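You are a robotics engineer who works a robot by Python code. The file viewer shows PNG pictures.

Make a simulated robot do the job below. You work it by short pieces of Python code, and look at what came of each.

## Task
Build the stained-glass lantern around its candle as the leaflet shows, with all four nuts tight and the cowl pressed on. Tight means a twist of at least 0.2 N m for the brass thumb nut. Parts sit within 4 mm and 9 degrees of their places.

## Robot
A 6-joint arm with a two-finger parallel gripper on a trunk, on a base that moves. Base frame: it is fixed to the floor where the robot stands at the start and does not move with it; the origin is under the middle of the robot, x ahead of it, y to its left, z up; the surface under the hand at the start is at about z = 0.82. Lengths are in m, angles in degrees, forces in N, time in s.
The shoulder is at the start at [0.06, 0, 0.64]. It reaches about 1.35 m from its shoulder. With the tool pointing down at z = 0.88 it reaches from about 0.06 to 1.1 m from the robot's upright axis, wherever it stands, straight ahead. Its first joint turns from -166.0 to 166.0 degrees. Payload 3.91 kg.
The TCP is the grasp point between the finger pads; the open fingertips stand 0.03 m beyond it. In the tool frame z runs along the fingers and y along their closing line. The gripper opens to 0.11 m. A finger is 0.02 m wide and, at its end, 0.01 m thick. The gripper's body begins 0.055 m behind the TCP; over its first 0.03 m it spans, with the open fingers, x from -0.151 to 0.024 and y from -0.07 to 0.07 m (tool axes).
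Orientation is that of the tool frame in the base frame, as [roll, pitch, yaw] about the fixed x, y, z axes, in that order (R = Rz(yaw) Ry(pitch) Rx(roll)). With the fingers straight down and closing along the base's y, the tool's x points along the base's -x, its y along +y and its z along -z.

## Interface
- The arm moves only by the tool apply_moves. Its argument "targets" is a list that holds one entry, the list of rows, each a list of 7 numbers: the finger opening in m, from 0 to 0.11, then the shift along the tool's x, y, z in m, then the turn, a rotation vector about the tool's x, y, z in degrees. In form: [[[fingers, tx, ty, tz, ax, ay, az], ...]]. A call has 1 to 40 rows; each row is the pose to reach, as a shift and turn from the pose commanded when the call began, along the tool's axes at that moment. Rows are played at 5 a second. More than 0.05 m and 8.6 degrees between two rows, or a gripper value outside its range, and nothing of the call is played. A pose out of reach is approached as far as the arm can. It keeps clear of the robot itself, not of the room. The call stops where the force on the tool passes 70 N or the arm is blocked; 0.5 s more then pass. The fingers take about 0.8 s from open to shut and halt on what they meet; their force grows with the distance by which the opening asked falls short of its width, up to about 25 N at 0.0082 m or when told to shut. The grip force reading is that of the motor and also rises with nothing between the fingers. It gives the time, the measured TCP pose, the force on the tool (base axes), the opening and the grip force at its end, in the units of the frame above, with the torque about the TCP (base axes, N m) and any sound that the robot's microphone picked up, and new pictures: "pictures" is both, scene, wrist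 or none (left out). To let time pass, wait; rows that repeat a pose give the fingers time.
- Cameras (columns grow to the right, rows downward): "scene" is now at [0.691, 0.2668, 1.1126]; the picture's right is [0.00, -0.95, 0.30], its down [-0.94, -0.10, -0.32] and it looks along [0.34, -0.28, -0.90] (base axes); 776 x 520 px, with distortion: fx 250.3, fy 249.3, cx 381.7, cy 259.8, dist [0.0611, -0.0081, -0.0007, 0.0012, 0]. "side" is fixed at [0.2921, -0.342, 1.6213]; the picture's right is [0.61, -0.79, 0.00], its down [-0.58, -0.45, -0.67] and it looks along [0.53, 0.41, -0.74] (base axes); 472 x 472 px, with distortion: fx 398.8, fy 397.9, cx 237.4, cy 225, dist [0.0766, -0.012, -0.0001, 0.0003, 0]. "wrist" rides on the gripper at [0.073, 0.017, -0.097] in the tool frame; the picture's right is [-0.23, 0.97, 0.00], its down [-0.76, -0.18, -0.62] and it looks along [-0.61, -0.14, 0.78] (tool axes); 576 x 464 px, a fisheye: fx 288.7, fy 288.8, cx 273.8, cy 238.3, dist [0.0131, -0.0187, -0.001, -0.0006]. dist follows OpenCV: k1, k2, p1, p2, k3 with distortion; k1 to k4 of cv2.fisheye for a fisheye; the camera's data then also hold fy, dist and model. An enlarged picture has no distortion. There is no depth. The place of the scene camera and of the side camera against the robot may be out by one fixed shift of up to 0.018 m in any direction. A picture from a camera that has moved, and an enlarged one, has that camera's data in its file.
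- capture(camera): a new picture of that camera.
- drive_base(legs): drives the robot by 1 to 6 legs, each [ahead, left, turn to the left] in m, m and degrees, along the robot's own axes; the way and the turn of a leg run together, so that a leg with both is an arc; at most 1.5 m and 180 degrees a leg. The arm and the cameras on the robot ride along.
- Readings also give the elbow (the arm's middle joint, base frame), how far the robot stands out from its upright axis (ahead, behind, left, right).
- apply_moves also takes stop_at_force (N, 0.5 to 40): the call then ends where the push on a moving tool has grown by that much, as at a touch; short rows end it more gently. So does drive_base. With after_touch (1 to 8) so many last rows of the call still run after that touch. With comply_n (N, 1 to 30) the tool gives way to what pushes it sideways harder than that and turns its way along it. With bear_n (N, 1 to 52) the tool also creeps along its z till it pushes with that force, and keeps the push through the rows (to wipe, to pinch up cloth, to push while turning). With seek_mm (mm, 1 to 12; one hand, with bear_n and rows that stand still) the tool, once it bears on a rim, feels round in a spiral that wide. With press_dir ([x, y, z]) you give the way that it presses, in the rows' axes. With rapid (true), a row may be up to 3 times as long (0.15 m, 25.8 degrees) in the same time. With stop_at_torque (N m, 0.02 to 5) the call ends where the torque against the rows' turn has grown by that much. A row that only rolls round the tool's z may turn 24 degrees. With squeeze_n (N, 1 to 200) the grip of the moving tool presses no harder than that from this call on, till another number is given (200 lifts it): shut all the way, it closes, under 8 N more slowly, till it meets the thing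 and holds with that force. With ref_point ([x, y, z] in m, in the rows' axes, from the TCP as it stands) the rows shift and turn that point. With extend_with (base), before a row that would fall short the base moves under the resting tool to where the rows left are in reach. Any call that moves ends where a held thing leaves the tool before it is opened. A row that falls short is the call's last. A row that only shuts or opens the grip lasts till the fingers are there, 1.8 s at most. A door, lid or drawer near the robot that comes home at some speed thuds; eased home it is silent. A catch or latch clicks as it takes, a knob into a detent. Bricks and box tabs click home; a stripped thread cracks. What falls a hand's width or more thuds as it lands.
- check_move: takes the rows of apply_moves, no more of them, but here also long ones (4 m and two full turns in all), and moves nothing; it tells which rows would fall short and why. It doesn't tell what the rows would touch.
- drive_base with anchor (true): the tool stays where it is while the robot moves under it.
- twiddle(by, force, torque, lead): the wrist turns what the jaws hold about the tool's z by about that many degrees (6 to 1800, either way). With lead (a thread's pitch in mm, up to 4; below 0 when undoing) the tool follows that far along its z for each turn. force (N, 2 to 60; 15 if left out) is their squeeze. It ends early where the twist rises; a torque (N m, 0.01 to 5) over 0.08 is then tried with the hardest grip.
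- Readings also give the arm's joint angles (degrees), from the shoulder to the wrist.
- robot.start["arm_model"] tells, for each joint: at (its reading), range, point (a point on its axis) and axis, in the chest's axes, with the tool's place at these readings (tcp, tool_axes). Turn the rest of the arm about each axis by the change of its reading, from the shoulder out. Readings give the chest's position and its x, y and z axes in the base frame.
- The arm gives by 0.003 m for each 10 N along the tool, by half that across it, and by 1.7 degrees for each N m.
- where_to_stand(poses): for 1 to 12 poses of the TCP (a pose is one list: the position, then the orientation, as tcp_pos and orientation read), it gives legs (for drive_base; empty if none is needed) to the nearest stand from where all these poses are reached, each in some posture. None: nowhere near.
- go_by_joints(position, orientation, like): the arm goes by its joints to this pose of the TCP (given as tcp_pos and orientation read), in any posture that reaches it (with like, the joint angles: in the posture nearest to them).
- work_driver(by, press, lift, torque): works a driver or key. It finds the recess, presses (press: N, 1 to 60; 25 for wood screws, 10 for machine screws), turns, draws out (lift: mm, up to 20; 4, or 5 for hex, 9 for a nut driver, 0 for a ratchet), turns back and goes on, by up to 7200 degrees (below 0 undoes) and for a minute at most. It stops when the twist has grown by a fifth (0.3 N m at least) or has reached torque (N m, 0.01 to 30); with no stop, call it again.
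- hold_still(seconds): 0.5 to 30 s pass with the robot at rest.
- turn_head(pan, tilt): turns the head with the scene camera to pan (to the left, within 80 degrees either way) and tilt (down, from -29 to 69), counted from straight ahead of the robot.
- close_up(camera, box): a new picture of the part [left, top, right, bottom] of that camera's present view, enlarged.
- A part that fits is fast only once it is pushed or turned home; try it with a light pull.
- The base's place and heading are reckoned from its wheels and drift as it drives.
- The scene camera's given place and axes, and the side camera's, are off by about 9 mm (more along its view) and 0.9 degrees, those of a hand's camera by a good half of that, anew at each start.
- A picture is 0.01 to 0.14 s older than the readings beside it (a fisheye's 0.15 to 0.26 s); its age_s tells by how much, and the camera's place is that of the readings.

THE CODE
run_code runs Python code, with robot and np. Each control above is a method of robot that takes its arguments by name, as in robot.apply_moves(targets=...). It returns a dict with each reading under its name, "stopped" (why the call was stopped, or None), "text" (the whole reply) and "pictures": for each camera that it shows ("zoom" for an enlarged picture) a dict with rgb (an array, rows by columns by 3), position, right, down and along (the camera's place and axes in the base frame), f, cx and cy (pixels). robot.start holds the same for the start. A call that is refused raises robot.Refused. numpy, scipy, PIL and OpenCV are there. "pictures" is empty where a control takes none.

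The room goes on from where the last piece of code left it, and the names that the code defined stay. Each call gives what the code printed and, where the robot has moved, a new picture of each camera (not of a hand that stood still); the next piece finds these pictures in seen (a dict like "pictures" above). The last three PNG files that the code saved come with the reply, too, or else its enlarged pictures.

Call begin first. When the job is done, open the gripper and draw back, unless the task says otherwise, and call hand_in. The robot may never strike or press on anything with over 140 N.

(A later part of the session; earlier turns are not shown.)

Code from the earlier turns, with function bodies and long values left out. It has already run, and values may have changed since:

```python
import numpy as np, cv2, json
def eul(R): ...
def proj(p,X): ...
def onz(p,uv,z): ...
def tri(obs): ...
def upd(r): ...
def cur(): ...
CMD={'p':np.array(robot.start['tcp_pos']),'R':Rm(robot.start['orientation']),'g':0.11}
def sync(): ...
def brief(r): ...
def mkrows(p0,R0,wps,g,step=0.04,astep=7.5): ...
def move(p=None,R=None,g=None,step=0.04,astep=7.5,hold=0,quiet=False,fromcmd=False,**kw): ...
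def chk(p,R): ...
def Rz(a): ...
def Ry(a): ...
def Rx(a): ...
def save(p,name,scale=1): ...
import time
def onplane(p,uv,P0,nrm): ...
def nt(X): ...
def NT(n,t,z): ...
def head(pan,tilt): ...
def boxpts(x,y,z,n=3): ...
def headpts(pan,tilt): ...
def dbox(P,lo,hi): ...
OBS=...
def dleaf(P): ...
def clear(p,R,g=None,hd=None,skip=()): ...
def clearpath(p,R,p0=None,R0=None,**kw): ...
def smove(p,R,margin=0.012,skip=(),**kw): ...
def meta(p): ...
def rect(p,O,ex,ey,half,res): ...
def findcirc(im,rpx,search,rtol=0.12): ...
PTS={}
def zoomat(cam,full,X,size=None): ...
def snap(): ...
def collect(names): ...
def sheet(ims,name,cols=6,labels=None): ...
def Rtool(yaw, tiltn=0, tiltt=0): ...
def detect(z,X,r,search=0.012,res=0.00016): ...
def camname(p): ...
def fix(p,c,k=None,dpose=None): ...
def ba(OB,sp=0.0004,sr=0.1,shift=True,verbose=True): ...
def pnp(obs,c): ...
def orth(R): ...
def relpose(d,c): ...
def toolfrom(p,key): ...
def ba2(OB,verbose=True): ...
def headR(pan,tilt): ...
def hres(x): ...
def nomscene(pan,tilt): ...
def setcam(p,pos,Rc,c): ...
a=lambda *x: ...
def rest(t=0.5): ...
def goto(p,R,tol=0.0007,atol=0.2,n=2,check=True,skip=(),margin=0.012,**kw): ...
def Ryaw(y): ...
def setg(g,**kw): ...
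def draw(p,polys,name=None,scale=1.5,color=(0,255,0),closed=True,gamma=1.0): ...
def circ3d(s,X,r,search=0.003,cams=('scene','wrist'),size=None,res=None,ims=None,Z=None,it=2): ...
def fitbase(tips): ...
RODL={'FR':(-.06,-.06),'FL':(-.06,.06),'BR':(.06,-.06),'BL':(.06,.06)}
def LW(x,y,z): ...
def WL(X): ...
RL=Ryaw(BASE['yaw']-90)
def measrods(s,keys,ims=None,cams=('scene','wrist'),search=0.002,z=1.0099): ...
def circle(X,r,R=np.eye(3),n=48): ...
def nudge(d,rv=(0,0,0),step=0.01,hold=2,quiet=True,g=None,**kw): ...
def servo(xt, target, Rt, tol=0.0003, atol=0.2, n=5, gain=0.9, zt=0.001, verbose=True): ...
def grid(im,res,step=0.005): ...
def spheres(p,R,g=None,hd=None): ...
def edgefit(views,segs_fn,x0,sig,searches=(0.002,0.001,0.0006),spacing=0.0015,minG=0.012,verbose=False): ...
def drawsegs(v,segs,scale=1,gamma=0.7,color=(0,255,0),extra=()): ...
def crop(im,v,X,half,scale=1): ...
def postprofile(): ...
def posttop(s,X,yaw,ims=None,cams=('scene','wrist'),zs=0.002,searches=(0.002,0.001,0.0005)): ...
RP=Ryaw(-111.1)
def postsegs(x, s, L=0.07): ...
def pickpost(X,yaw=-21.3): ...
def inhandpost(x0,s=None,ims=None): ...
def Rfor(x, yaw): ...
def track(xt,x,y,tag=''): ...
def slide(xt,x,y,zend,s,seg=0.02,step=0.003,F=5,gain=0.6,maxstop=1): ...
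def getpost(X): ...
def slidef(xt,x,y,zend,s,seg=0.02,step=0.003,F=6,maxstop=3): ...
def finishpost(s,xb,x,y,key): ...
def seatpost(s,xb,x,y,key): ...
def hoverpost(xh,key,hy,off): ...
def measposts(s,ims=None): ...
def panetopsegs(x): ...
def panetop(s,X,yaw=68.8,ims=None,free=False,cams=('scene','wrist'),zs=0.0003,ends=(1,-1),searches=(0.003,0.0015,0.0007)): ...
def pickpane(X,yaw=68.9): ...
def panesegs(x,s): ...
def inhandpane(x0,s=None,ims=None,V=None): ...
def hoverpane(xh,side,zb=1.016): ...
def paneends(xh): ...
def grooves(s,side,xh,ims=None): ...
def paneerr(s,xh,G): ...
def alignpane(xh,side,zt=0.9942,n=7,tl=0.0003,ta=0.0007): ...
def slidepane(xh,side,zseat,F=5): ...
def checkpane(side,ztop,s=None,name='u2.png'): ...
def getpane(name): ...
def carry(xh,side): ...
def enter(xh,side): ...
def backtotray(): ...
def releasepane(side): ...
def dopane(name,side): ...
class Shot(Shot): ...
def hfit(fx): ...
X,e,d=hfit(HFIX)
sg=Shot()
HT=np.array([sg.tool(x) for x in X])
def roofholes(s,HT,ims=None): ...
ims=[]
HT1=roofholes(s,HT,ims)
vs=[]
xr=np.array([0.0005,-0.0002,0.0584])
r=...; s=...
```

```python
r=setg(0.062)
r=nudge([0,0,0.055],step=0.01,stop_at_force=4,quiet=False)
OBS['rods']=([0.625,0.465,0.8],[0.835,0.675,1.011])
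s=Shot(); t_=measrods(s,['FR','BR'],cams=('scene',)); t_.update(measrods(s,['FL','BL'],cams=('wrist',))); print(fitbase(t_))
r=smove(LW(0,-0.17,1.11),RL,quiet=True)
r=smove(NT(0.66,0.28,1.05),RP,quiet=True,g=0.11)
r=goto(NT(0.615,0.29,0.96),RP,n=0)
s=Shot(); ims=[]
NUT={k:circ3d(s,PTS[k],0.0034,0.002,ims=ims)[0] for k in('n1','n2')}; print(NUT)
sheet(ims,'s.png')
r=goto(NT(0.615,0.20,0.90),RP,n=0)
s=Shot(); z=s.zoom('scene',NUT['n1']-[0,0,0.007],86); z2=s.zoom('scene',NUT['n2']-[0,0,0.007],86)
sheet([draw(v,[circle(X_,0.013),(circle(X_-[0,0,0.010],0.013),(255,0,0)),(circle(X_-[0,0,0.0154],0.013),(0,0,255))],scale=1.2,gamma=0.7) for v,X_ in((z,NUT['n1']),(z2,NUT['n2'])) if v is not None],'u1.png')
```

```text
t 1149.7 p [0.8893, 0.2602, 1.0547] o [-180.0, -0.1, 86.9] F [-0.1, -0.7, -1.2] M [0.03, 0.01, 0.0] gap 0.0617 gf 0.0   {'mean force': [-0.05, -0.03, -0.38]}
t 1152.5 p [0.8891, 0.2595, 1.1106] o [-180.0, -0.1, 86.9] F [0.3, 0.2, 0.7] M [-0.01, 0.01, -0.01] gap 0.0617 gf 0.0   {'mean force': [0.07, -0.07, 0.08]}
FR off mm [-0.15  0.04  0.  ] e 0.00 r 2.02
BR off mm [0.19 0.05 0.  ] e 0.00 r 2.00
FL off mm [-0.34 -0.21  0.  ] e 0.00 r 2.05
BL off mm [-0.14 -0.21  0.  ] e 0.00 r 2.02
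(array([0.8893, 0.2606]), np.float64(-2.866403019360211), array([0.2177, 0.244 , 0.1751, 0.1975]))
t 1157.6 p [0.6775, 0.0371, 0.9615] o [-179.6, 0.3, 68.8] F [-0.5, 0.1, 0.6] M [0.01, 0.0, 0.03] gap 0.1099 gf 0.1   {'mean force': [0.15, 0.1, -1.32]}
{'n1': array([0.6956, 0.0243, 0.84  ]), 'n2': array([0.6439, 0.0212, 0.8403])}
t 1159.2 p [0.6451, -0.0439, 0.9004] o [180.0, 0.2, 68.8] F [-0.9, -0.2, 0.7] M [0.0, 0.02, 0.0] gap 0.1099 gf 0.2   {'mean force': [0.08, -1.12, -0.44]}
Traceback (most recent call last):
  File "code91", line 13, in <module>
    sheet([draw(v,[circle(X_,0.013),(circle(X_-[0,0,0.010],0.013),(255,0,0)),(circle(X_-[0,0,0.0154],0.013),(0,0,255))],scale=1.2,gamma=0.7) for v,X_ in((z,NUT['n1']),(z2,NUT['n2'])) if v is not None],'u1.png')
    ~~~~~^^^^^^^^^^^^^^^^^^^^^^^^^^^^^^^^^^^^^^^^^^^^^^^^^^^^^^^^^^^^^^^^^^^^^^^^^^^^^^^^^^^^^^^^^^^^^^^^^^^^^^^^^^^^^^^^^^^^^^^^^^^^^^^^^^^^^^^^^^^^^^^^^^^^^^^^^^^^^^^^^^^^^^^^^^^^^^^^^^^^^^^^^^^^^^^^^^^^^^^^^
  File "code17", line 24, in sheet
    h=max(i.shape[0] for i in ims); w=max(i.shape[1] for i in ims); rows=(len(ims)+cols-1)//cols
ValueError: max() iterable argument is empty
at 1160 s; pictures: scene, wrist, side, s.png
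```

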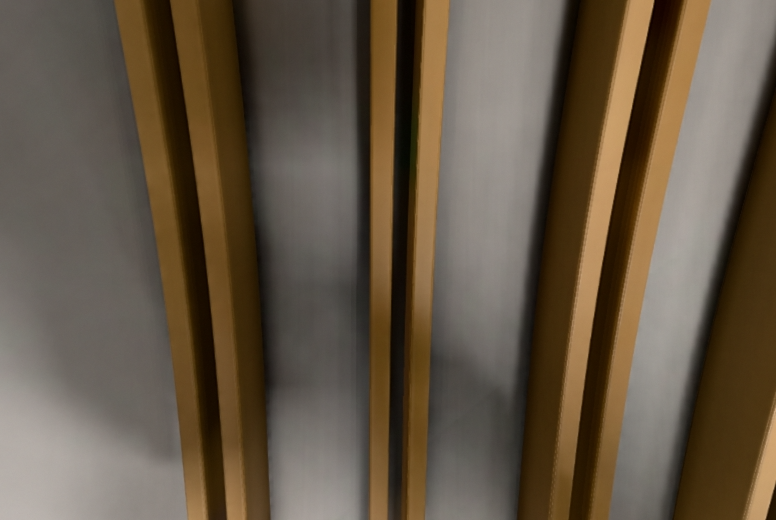

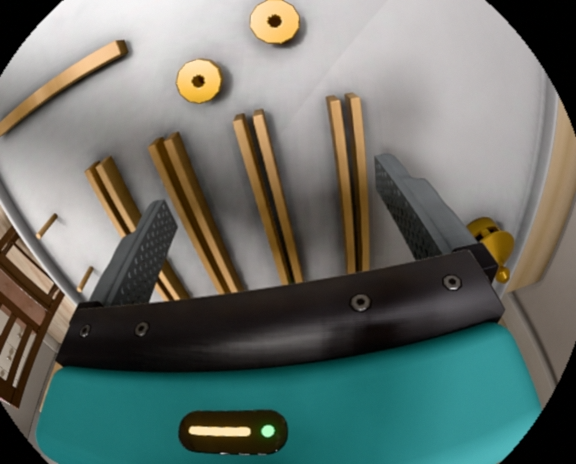

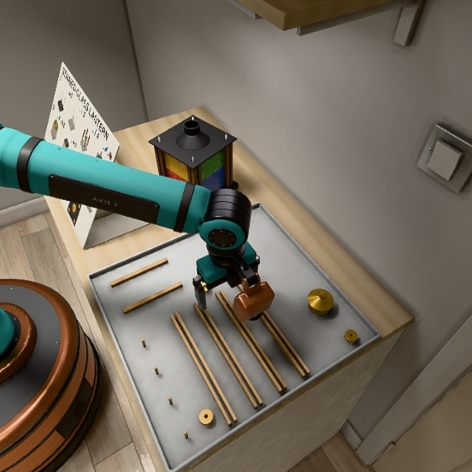

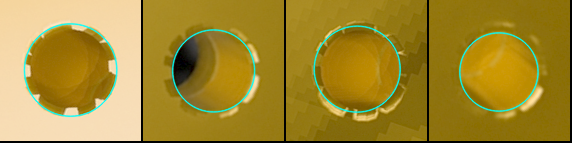

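```python
r=goto(NT(0.615,0.285,0.89),RP,n=0)
s=Shot(); z=s.zoom('scene',NUT['n1']-[0,0,0.007],110); z2=s.zoom('scene',NUT['n2']-[0,0,0.007],110)
sheet([draw(v,[circle(X_,0.013),(circle(X_-[0,0,0.010],0.013),(255,0,0)),(circle(X_-[0,0,0.0155],0.008),(0,0,255))],scale=1.2,gamma=0.7) for v,X_ in((z,NUT['n1']),(z2,NUT['n2'])) if v is not None],'u1.png')
```

```text
t 1161.2 p [0.6772, 0.0314, 0.8892] o [180.0, -0.3, 68.8] F [0.4, 0.3, 0.7] M [0.0, 0.02, 0.02] gap 0.1099 gf 0.0   {'mean force': [0.2, 0.55, -0.56]}
at 1162 s; pictures: scene, wrist, side, u1.png
```

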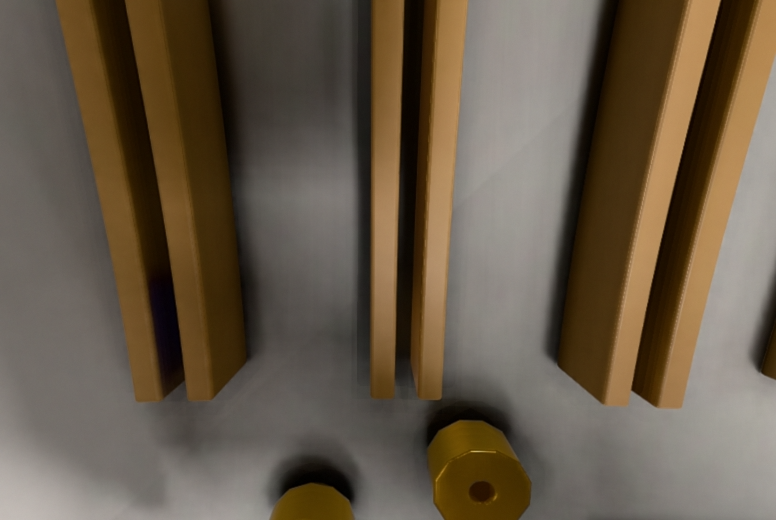

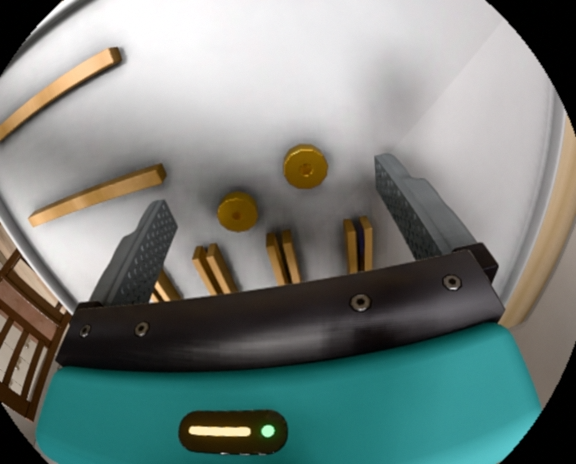

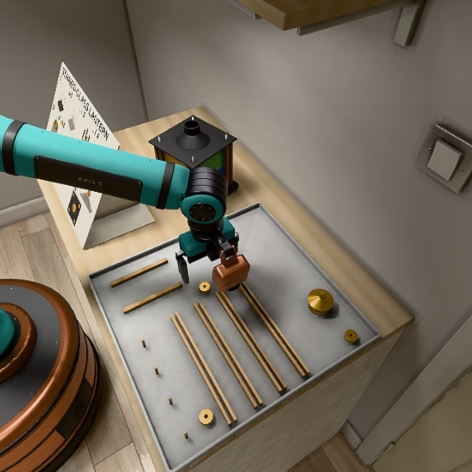

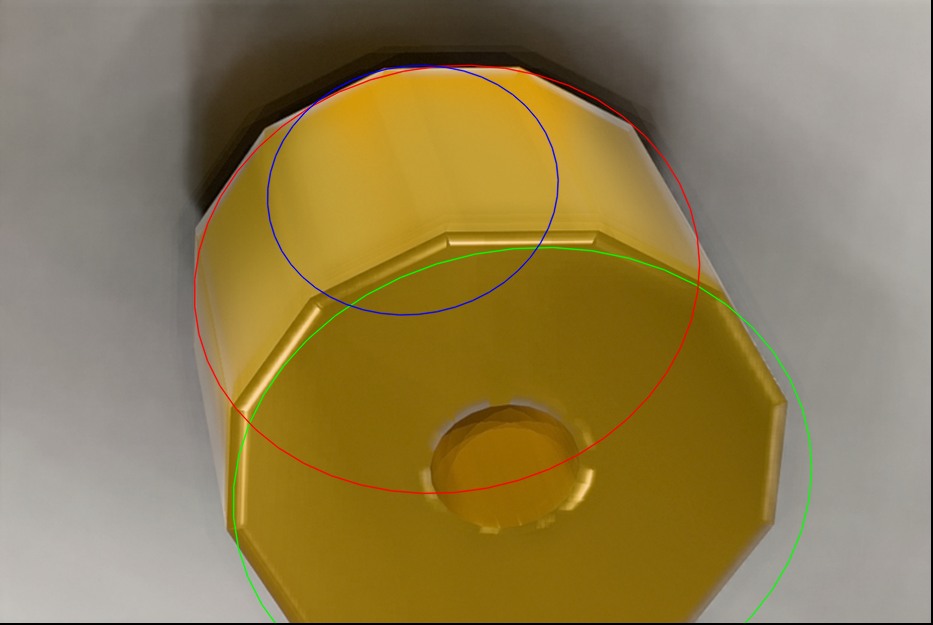

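```python
def nutsegs(x,idx=range(12)):
    S=[]; a=x[4]; hw=a*np.tan(np.radians(15))*0.8
    for k in idx:
        Q=Rz(x[3]+30*k); S.append((x[:3]+Q@[a,-hw,0],x[:3]+Q@[a,hw,0]))
    return S
NA=0.0126
def nuttop(s,X,yaw=None,ims=None,cams=('scene','wrist'),zs=0.001,free=False):
    V=[v for v in(s.zoom(c,X,None) for c in cams) if v is not None]; best=None
    for y0 in ([0,10,20] if yaw is None else [yaw]):
        x,e,M,r=edgefit(V,nutsegs,np.r_[X,y0,NA],[.003,.003,zs,10,0.001 if free else 0.00003],(0.0015,0.0008,0.0005),spacing=0.0008)
        sc_=np.mean(np.abs(r)<0.00012) if len(r) else 0
        if best is None or sc_>best[0]: best=(sc_,x,e,len(M))
    _,x,e,n=best
    if ims is not None: ims+=[crop(drawsegs(v,nutsegs(x)),v,x[:3],220) for v in V]
    return x,e*1000,n
r=goto(NT(0.615,0.30,0.97),RP,n=0)
s=Shot(); ims=[]
for k in NUT: print(k,nuttop(s,NUT[k]-[0,0,0.0005],ims=ims,free=True))
sheet(ims,'s.png',cols=4)
r=goto(NT(0.62,0.25,1.02),Ryaw(-70),n=0,g=0.03); print(r['text'])
for by in(60,150):
    r=upd(robot.twiddle(by=by,force=10,lead=1.0)); print(r['text'])
```

```text
t 1163.4 p [0.6819, 0.0489, 0.9699] o [179.7, 0.1, 69.2] F [0.0, -0.8, -0.3] M [-0.04, 0.02, -0.03] gap 0.1099 gf 0.0   {'mean force': [0.1, 0.01, 0.27]}
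n1 (array([ 0.6956,  0.0244,  0.8402, -3.8595,  0.0123]), np.float64(0.07962255820728967), 144)
n2 (array([0.6438, 0.0211, 0.8403, 9.9173, 0.0122]), np.float64(0.1078760425688062), 139)
t 1166.1 p [0.6672, 0.001, 1.0219] o [180.0, -0.2, 109.9] F [0.0, -0.9, 0.7] M [-0.03, 0.0, 0.01] gap 0.0305 gf 0.1   {'mean force': [-0.04, -0.12, 0.19]}
clock: 1166.1
tcp_pos: [0.6672, 0.001, 1.0219]
orientation: [180.0, -0.2, 109.9]
wrist_force: [0.0, -0.9, 0.7]
mean force: [-0.04, -0.12, 0.19]
moment: [-0.03, 0.0, 0.01]
finger_gap: 0.0305
grasp_force: 0.1
joint angles: [32.8, 9.5, 0.0, 84.2, 0.1, 86.2, 14.5]
elbow: [0.355, 0.4566, 1.2185]
joints allow a turn about the tool's z of: [150.0, -180.0]
robot x, y, heading: [0.2165, 0.5983, -22.8]
stands out: [0.753, 0.305, 0.305, 0.488]
chest position: [0.2749, 0.5746, 0.6396]
chest axes: [[0.922, -0.3872, -0.0034], [0.3872, 0.922, 0.0016], [0.0025, -0.0028, 1.0]]
head pan, tilt: [-0.1, 10.0]
clock: 1169.3
tcp_pos: [0.6692, 0.0013, 1.0208]
orientation: [-180.0, 0.1, 109.9]
wrist_force: [1.0, 0.4, 0.6]
mean force: [0.19, -0.07, 0.12]
moment: [0.01, 0.0, -0.02]
finger_gap: 0.0002
grasp_force: 9.2
joint angles: [32.7, 9.4, 0.0, 84.2, 0.0, 86.1, 14.6]
elbow: [0.3541, 0.4572, 1.2189]
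robot x, y, heading: [0.2165, 0.5983, -22.8]
stands out: [0.753, 0.305, 0.305, 0.487]
chest position: [0.2749, 0.5746, 0.6396]
chest axes: [[0.922, -0.3872, -0.0034], [0.3872, 0.922, 0.0016], [0.0025, -0.0027, 1.0]]
head pan, tilt: [-0.1, 10.0]
fingers rolled: 0.0
strokes: 0
stopped: the jaws are shut, and hold nothing
clock: 1171.0
tcp_pos: [0.6692, 0.0013, 1.0208]
orientation: [-180.0, 0.1, 109.9]
wrist_force: [-0.3, -0.6, -0.2]
mean force: [-0.22, -0.17, 0.32]
moment: [-0.02, 0.03, -0.02]
finger_gap: 0.0002
grasp_force: 9.5
joint angles: [32.7, 9.4, 0.0, 84.2, 0.0, 86.1, 14.6]
elbow: [0.3541, 0.4572, 1.2189]
robot x, y, heading: [0.2165, 0.5983, -22.8]
stands out: [0.753, 0.305, 0.305, 0.487]
chest position: [0.2749, 0.5746, 0.6396]
chest axes: [[0.922, -0.3872, -0.0034], [0.3872, 0.922, 0.0016], [0.0025, -0.0028, 1.0]]
head pan, tilt: [-0.1, 10.0]
fingers rolled: 0.0
strokes: 0
stopped: the jaws are shut, and hold nothing
at 1171 s; pictures: scene, wrist, side, s.png
```

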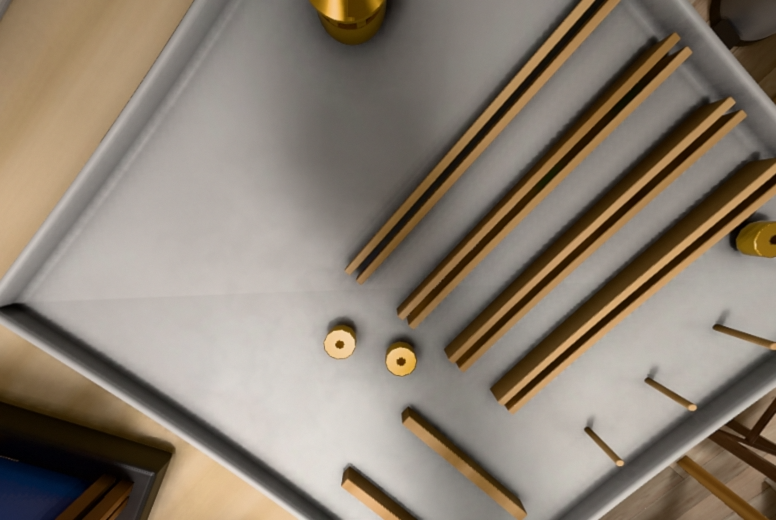

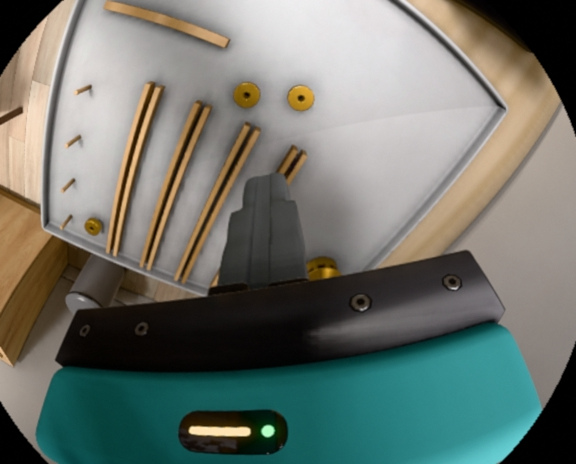

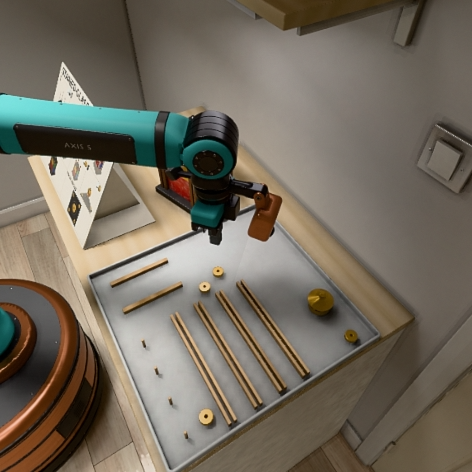

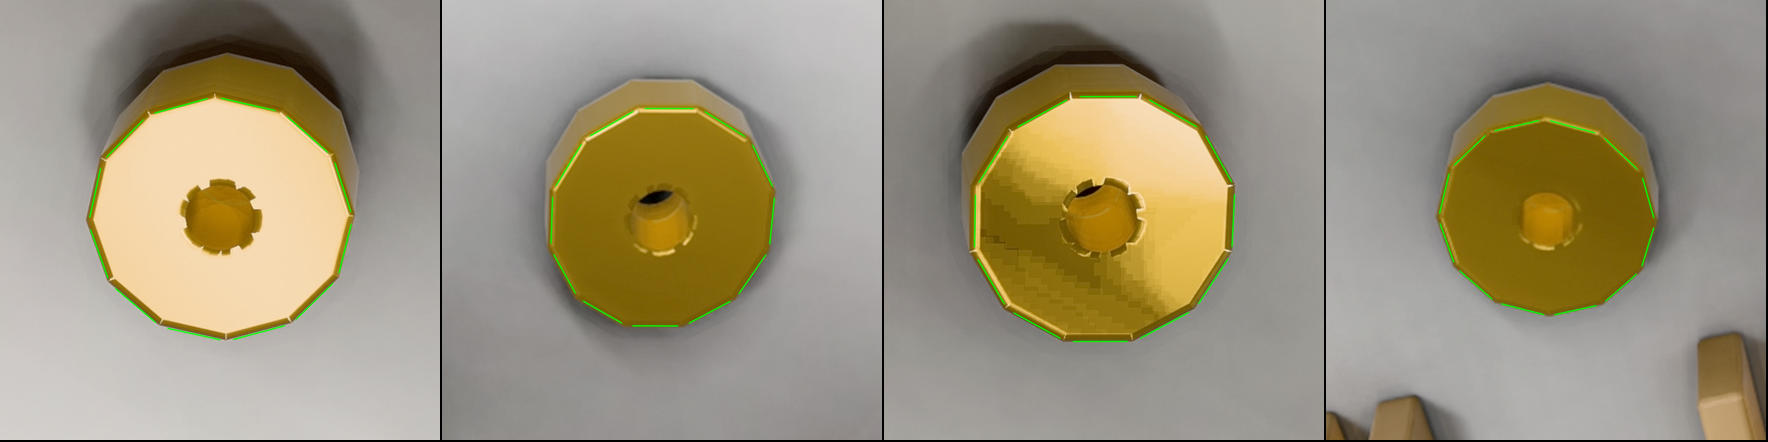

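```python
NA=0.0123
def nutapproach(X,yaw,hy0,gap=0.037):
    hy=hy0+((yaw-hy0+15)%30-15); R=Ryaw(hy)
    goto([X[0],X[1],0.895],R,g=gap,n=1)
    s=Shot(); ims=[]; x,e,n=nuttop(s,np.r_[X[:2],0.8402],yaw,ims,cams=('wrist',),zs=0.00005); print('check',x,e,n); sheet(ims,'s.png')
    assert np.linalg.norm(x[:2]-X[:2])<0.0012 and e<0.2 and n>45
    X=(X+x[:3])/2
    r=move([X[0],X[1],0.8625],R,step=0.004,stop_at_force=3,hold=1,quiet=True); assert not r['stopped'],r['text']
    s=servo([0,0,0],[X[0],X[1],0.8595],R,tol=0.0005,atol=0.22,n=5,gain=0.7,zt=0.0008)
    return s,X
s,Xn=nutapproach(np.array([0.6956,0.0244,0.8402]),-3.86,-95)
r=setg(0.0,squeeze_n=200)
r=upd(robot.twiddle(by=130,force=10)); print(r['text'])
```

```text
t 1173.2 p [0.697, 0.024, 0.8951] o [179.7, -0.5, 86.3] F [0.8, 0.0, 0.7] M [-0.01, 0.03, 0.0] gap 0.037 gf 0.1   {'mean force': [0.26, 0.12, -0.16]}
check [ 0.6956  0.024   0.8402 -3.7997  0.0123] 0.13249171338736843 72
  servo [ 0.39  0.38 -2.8 ] [0.39 0.08 0.32]
  servo [ 1.   -0.44 -0.79] [-0.07 -0.26  0.04]
  servo [ 0.47 -0.34 -0.29] [-0.07 -0.26  0.04]
  servo [0.39 0.67 0.42] [-0.07  0.16  0.04]
  servo [0.39 0.68 0.42] [-0.07  0.16  0.04]
  servo [-0.38 -0.33 -0.29] [-0.06  0.17  0.05]
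t 1184.2 p [0.6958, 0.025, 0.8587] o [179.9, 0.1, 86.1] F [0.4, 0.3, 0.9] M [0.03, 0.0, 0.02] gap 0.0234 gf 25.0   {'mean force': [-0.3, 0.36, 0.46]}
clock: 1198.0
tcp_pos: [0.6955, 0.0245, 0.8587]
orientation: [179.8, 0.2, 76.3]
wrist_force: [0.3, 0.2, 0.2]
mean force: [-0.04, 0.16, 0.22]
moment: [0.0, -0.01, 0.03]
finger_gap: 0.0372
grasp_force: 0.1
joint angles: [29.8, 11.1, 0.0, 99.1, 0.1, 69.4, 51.1]
elbow: [0.3732, 0.4486, 1.2124]
robot x, y, heading: [0.2165, 0.5983, -22.8]
stands out: [0.728, 0.305, 0.305, 0.469]
chest position: [0.275, 0.5746, 0.6396]
chest axes: [[0.922, -0.3872, -0.0035], [0.3872, 0.922, 0.0015], [0.0027, -0.0027, 1.0]]
head pan, tilt: [-0.1, 10.0]
fingers rolled: 130.0
strokes: 3
at 1198 s; pictures: scene, wrist, side, s.png
```

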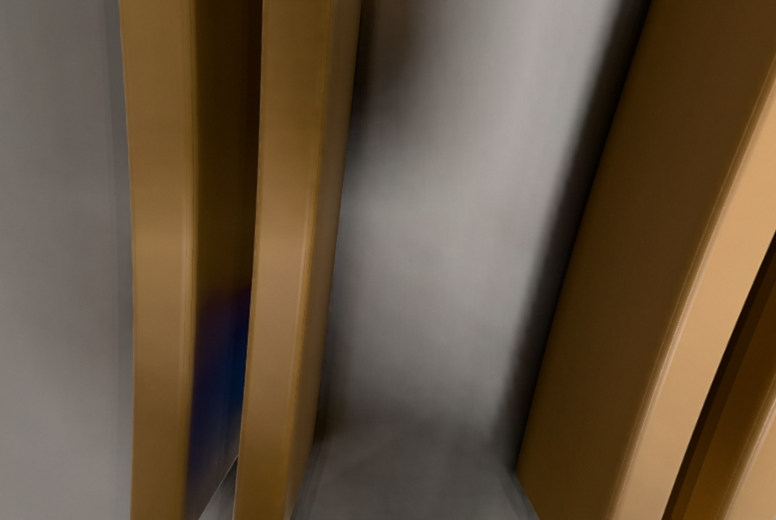

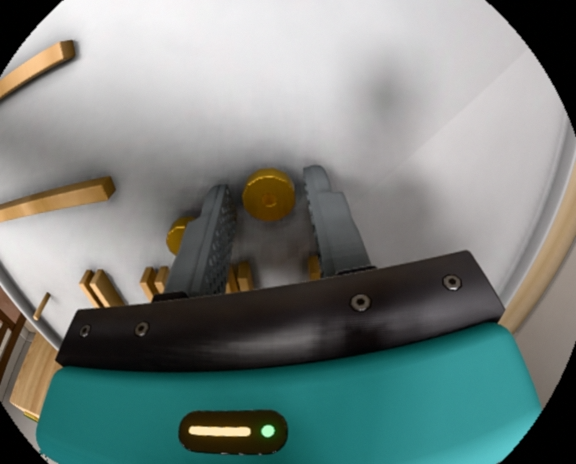

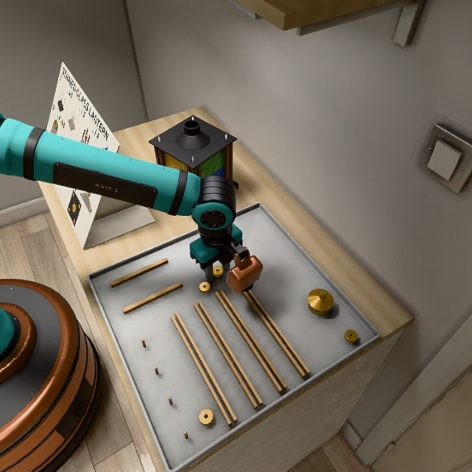

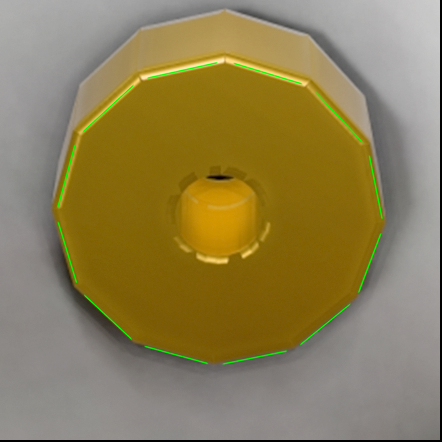

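```python
CMD['g']=0.037
s=Shot(); ims=[]; x,e,n=nuttop(s,np.r_[Xn[:2],0.8402],None,ims,cams=('wrist',),zs=0.00005); print(x,e,n,s.tool(x[:3])*1000,eul(s.R))
def nutgrip():
    r=setg(0.0,squeeze_n=200); assert 0.021<r['finger_gap']<0.027
    s=Shot(); zt=s.tool([s.p[0],s.p[1],0.8402])[2]
    r=nudge([0,0,0.03],step=0.005,stop_at_force=6); assert not r['stopped']
    return zt,s.R
def nuthand(s,zt,ims=None,cams=('wrist',)):
    def fn(x):
        S=[]; hw=NA*np.tan(np.radians(15))*0.8
        for k in(0,1,2,4,5,6,7,8,10,11):
            Q=Rz(x[3]+30*k); S.append((s.world(x[:3]+Q@[NA,-hw,0]),s.world(x[:3]+Q@[NA,hw,0]),('wrist',)))
        return S
    V=[s.zoom('wrist',s.world([0,0,zt]))]
    x,e,M,r=edgefit(V,fn,np.r_[0,0,zt,0],[.002,.001,0.00005,2],(0.0015,0.0008,0.0005),spacing=0.0008)
    print('nut in hand',x[:3]*1000,x[3],e*1000,len(M))
    if ims is not None: ims+=[crop(drawsegs(V[0],fn(x),extra=[circle(s.world(x[:3]),0.0033,s.R)]),V[0],s.world(x[:3]),280)]
    return x
s=servo([0,0,0],[x[0],x[1],0.8595],Ryaw(x[3]-90-30*round((x[3]-90+104)/30)),tol=0.0006,atol=0.25,n=3,gain=0.7,zt=0.0009)
zt,Rg=nutgrip(); head(0,22); s=Shot(); xn=nuthand(s,zt,ims)
v=s.zoom('scene',s.world(xn[:3]+[0,0,0.008]),130)
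ims.append(draw(v,[circle(s.world(xn[:3]),0.0125,s.R),(circle(s.world(xn[:3]+[0,0,0.010]),0.0125,s.R),(255,0,0))],scale=1,gamma=0.6)); sheet(ims[1:],'u1.png')
```

```text
[ 0.6963  0.0261  0.8402 18.1943  0.0123] 0.13065362790637935 67 [ 1.6837  0.2051 18.7561] [179.858    0.0957  76.33  ]
  servo [0.64 1.55 0.54] [0.13 0.12 1.86]
  servo [-0.42  0.82 -0.24] [0.04 0.09 0.9 ]
  servo [-0.07 -0.57 -0.26] [-0.06  0.    0.02]
t 1202.6 p [0.6961, 0.0281, 0.8608] o [180.0, -0.1, 78.2] F [-0.6, 0.4, -0.1] M [0.02, 0.0, -0.01] gap 0.0249 gf 24.8   {'mean force': [-0.06, 0.06, 0.24]}
nut in hand [-0.4744 -0.385  19.9002] 2.761464677167024 0.08097931436531156 59
at 1207 s; pictures: scene, wrist, side, u1.png
```

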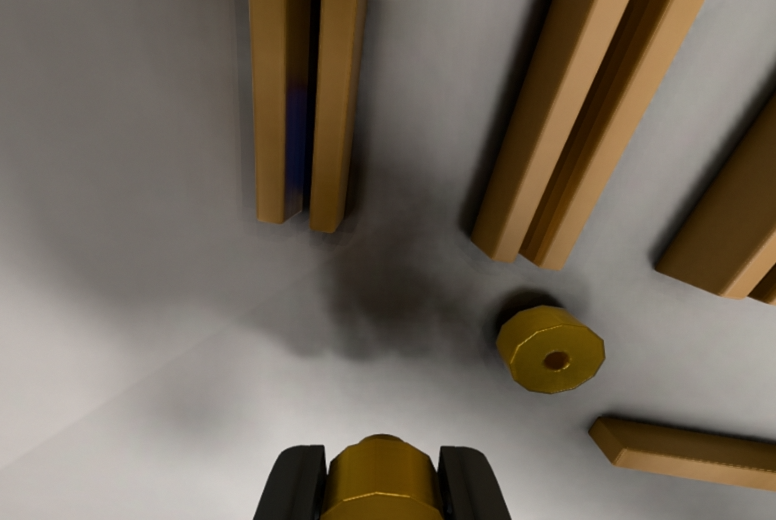

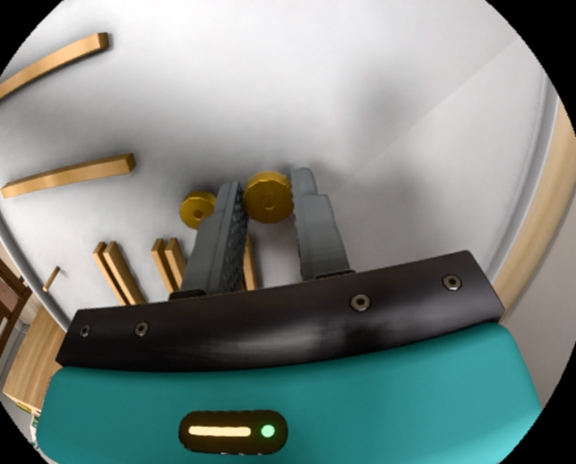

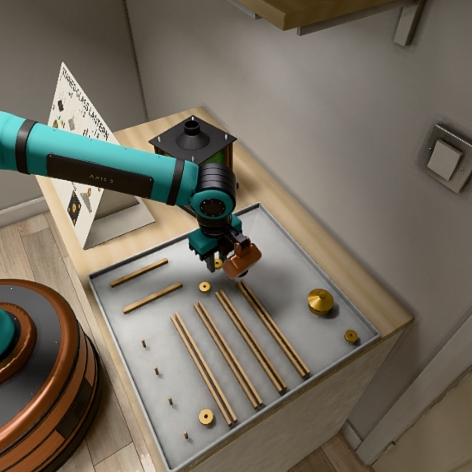

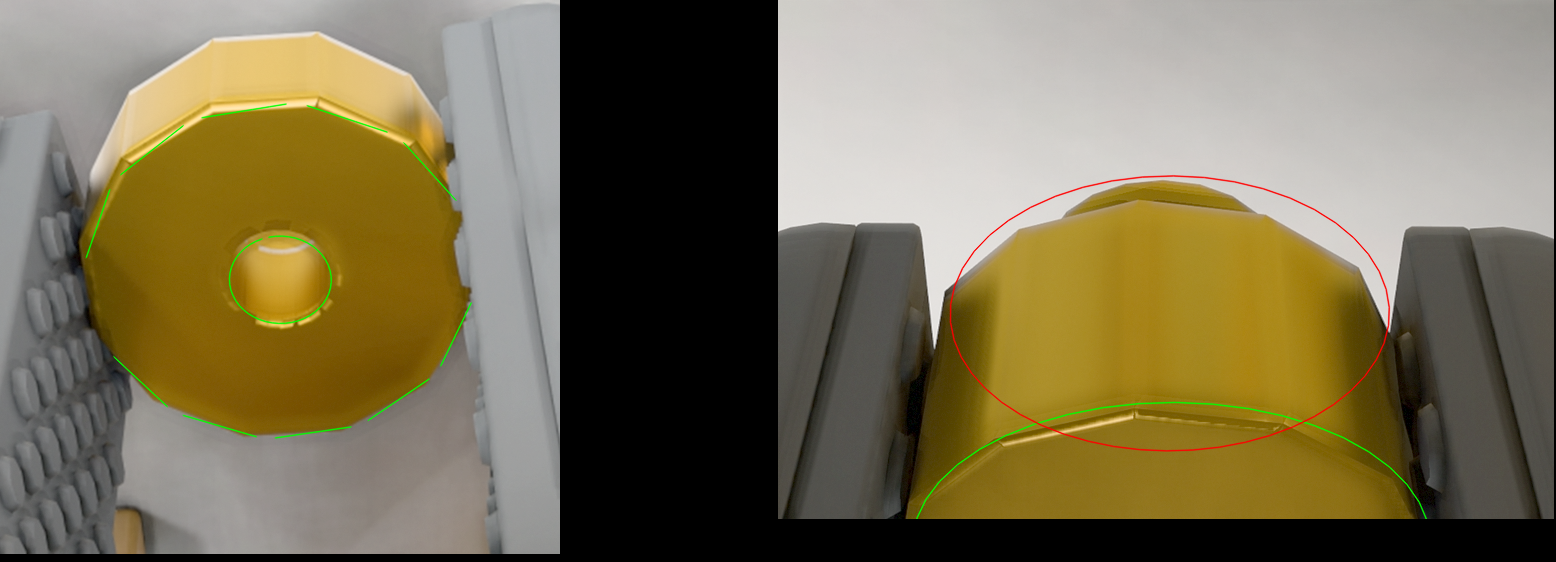

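```python
def nuthand(s,zt,ims=None):
    def fn(x):
        S=[]; a=x[4]; hw=a*np.tan(np.radians(15))*0.8
        for k in range(12):
            ang=(x0[3]+30*k)%360
            if min(abs(ang-90),abs(ang-270))<20: continue
            Q=Rz(x[3]+30*k); S.append((s.world(x[:3]+Q@[a,-hw,0]),s.world(x[:3]+Q@[a,hw,0]),None if abs(ang-180)<50 else ('wrist',)))
        return S
    V=[s.zoom('wrist',s.world([0,0,zt])),s.zoom('scene',s.world([-0.008,0,zt+0.005]),110)]; best=None
    for y0 in(0,7.5,15,-7.5):
        x0=np.r_[0,0,zt,y0,0.0123]
        x,e,M,r=edgefit(V,fn,x0,[.002,.001,0.001,8,0.0002],(0.0015,0.0008,0.0005),spacing=0.0008)
        sc_=np.sum(np.abs(r)<0.0001)
        if best is None or sc_>best[0]: best=(sc_,x,e,len(M),x0)
    sc_,x,e,n,x0=best
    print('nut in hand',x[:3]*1000,x[3:],e*1000,n,sc_)
    if ims is not None: ims+=[crop(drawsegs(v,fn(x),extra=[circle(s.world(x[:3]),0.0033,s.R)]),v,s.world(x[:3]+[0,0,0.004]),280) for v in V]
    return x
ims=[]; xn=nuthand(s,zt,ims); sheet(ims,'u1.png')
```

```text
nut in hand [-0.3129 -0.2644 19.6262] [9.0683 0.0122] 0.041654198527140335 72 63
at 1207 s; pictures: u1.png
```

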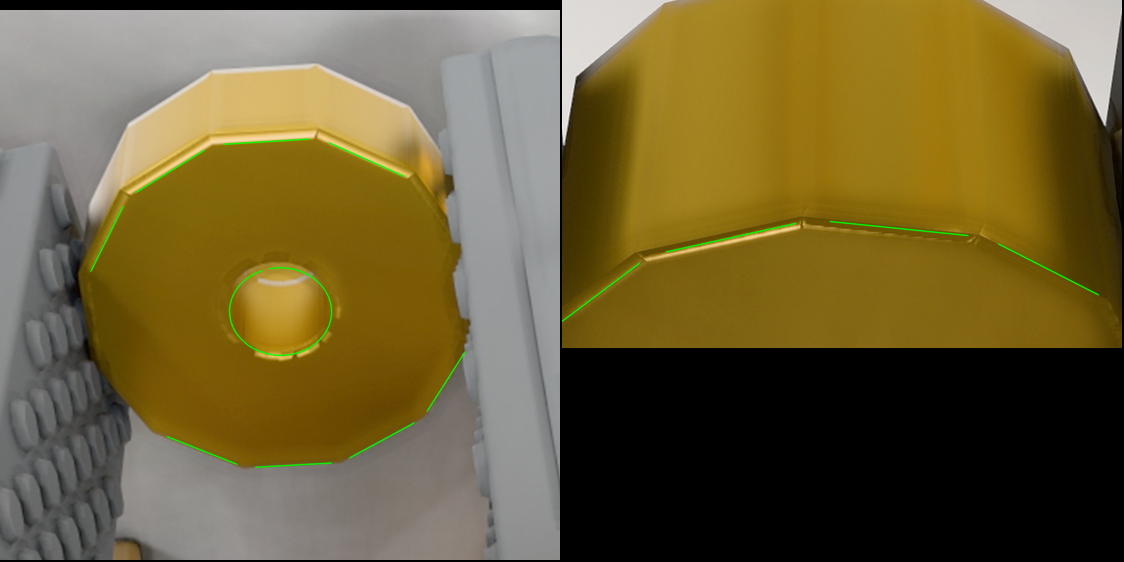

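```python
xnb=np.array([0.0,-0.00025,0.0355])
def nuthover(xnb,key,yaw):
    R=Ryaw(yaw); p,R0=cur()
    smove([p[0],p[1],1.10],R0,quiet=True,skip=('tpanes',))
    smove(NT(0.68,0.36,1.105),R,quiet=True)
    smove(LW(*RODL[key],1.105),R,step=0.03,quiet=True)
    goto(LW(*RODL[key],1.01+0.022+xnb[2]),R,step=0.01,n=1)
    s=Shot(); ims=[]; tip=measrods(s,[key],ims)[key]; sheet(ims,'s.png')
    return s,tip,R
s,tip,R=nuthover(xnb,'BL',20)
print(s.r['joint angles'],[ (y,clear(tip+[0,0,0.02],Ryaw(y),skip=('rods',))[0]) for y in range(20,-200,-30)])
```

```text
t 1217.8 p [0.9517, 0.319, 1.0691] o [179.9, 0.0, -160.0] F [-0.1, -0.6, -0.7] M [-0.02, 0.01, -0.01] gap 0.0249 gf 25.1   {'mean force': [0.0, 0.35, -0.26]}
BL off mm [-0.38 -0.3   0.25] e 0.41 r 2.13
[-2.1, 12.8, 0.0, 74.8, 0.0, 92.3, -40.8] [(20, (0.053, 'head', 'wall')), (-10, (0.038, 'head', 'wall')), (-40, (0.037, 'head', 'wall')), (-70, (0.06, 'head', 'wall')), (-100, (0.099, 'fore', 'led')), (-130, (0.099, 'fore', 'led')), (-160, (0.081, 'wcam', 'wall')), (-190, (0.075, 'wcam', 'wall'))]
at 1218 s; pictures: scene, wrist, side, s.png
```

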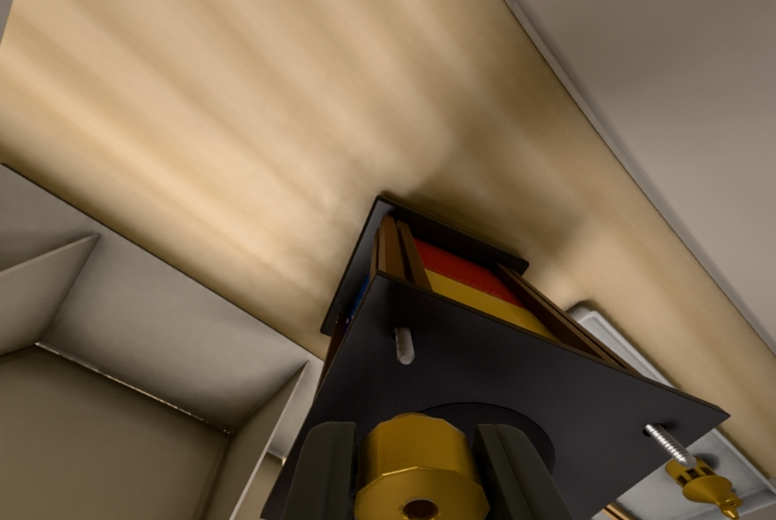

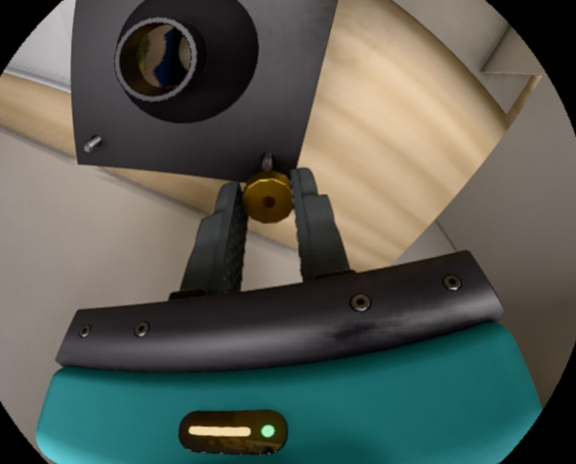

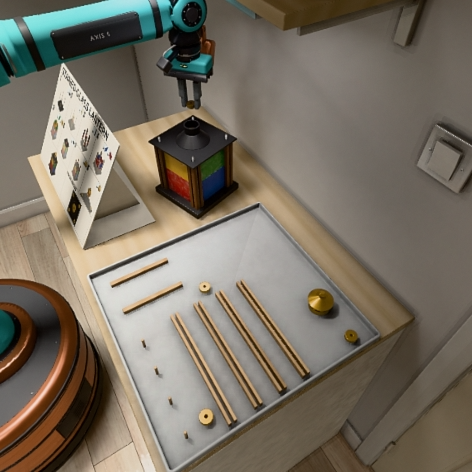

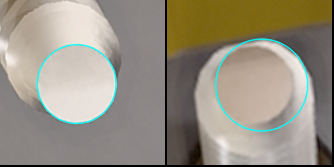

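```python
def nutdown(xnb,key,tip,R):
    tp=(tip+LW(*RODL[key],1.01))/2; x,y=WL(tp)[:2]
    s=Shot(); nudge(LW(x,y,1.014)-s.world(xnb),step=0.004,stop_at_force=3)
    s=servo(xnb,LW(x,y,1.0125),R,tol=0.00045,atol=0.3,n=6,gain=0.65,zt=0.001)
    r=nudge([0,0,-0.014],step=0.0006,stop_at_force=2.5,quiet=False)
    s,b=track(xnb,x,y); return s,b,x,y
s,b,x,y=nutdown(xnb,'BL',tip,R)
v=s.zoom('scene',s.world(xnb),130); v2=s.zoom('wrist',s.world(xnb-[0,0,0.01]))
sheet([draw(v,[],scale=1,gamma=0.6),draw(v2,[],scale=1,gamma=0.6)],'u1.png')
```

```text
servo [-0.13  0.99 -1.34] [-0.02 -0.   -0.08]
  servo [ 0.11  0.69 -0.88] [-0.02 -0.   -0.08]
  servo [-0.09 -0.96  0.16] [-0.04 -0.03 -0.09]
  servo [0.89 0.51 0.21] [-0.04 -0.03 -0.09]
  servo [ 0.32 -0.45  0.47] [-0.05 -0.02 -0.09]
  servo [-0.02  0.27  0.33] [-0.03 -0.03 -0.11]
t 1233.0 p [0.9524, 0.3177, 1.0339] o [-180.0, 0.0, -160.0] F [1.3, -0.7, 0.2] M [0.02, -0.01, 0.0] gap 0.0244 gf 25.1 STOP: stopped in row 25: the force on the tool changed by as much as was asked; the commanded pose now lies on the row's line, as far along as the tool got {}
 part at (0.12, -0.16) z 0.9990 o [ 179.95    0.01 -159.91] F [1.35, -0.16, 0.61] M [0.04, -0.02, -0.02]
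at 1234 s; pictures: scene, wrist, side, u1.png
```

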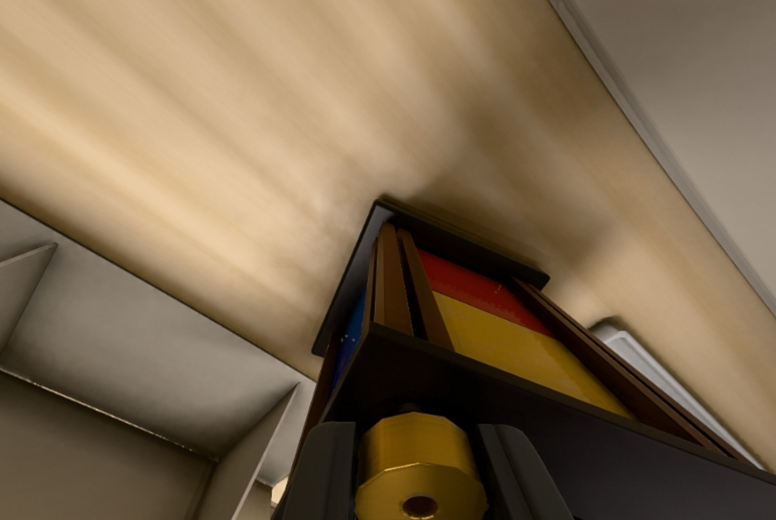

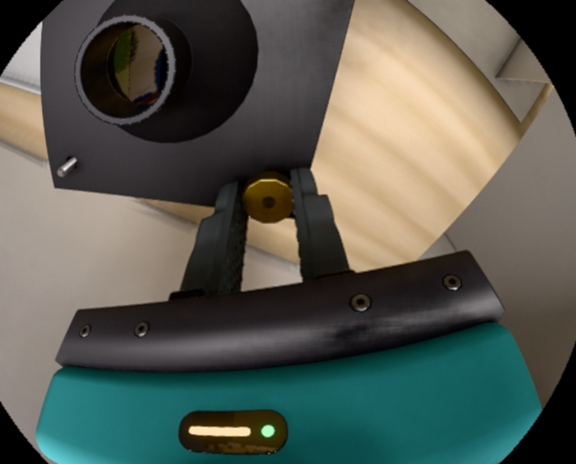

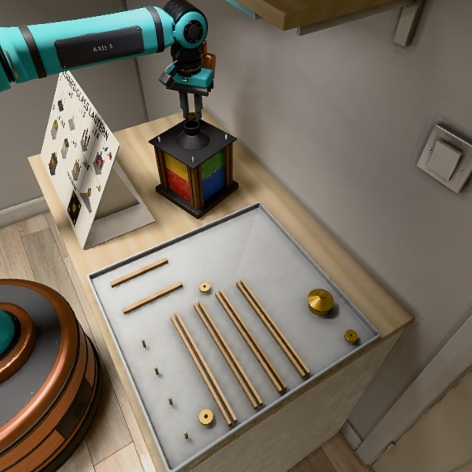

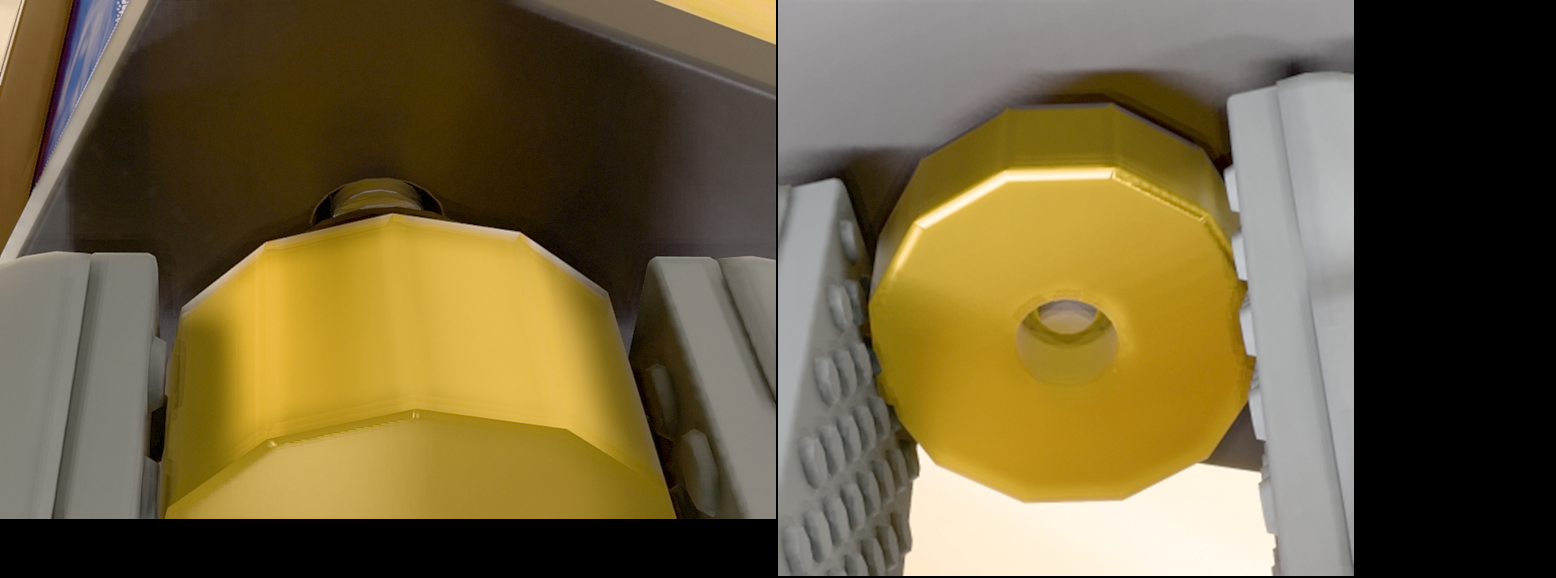

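```python
def tw(by,**kw):
    r=upd(robot.twiddle(by=by,**kw)); CMD['g']=max(0.033,r['finger_gap']); sync()
    print('twiddle rolled',r.get('fingers rolled'),'strokes',r.get('strokes'),'| stopped:',r['stopped'],'|',[l for l in r['text'].split('\n') if l.split(':')[0] not in('clock','tcp_pos','orientation','wrist_force','mean force','moment','finger_gap','grasp_force','joint angles','elbow','robot x, y, heading','stands out','chest position','chest axes','head pan, tilt','fingers rolled','strokes','stopped')]); brief(r); return r
def nutz(s=None,ims=None,z0=None,key=None):
    s=s or Shot(); zt=0.0195 if z0 is None else s.tool(np.r_[s.p[:2],z0])[2]
    x=nuthand(s,zt,ims); X=s.world(x[:3]); print('   nut top at',(WL(X)*1000).round(2)); return X,x,s
X0,_,_=nutz()
t0=time.time(); r=tw(360,force=15,torque=0.3,lead=1.0); print(time.time()-t0)
ims=[]; X1,x1,s=nutz(ims=ims,z0=X0[2]-0.001); sheet(ims,'u1.png')
```

```text
nut in hand [-0.5561 -0.2711 19.909 ] [11.393   0.0122] 0.05573944911957729 71 60
   nut top at [  60.45   59.87 1014.56]
twiddle rolled 360.0 strokes 3 | stopped: None | []
t 1251.9 p [0.9525, 0.3182, 1.0334] o [179.7, 0.1, 20.2] F [0.4, 0.8, -0.7] M [0.04, -0.01, 0.01] gap 0.0387 gf 0.1   {'mean force': [0.41, -0.13, -0.28]}
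70.19629120826721
nut in hand [ 0.6891 -0.0103 20.4724] [-16.6041   0.0126] 0.04878716226609144 77 61
   nut top at [  60.2    60.4  1013.42]
at 1252 s; pictures: scene, wrist, side, u1.png
```

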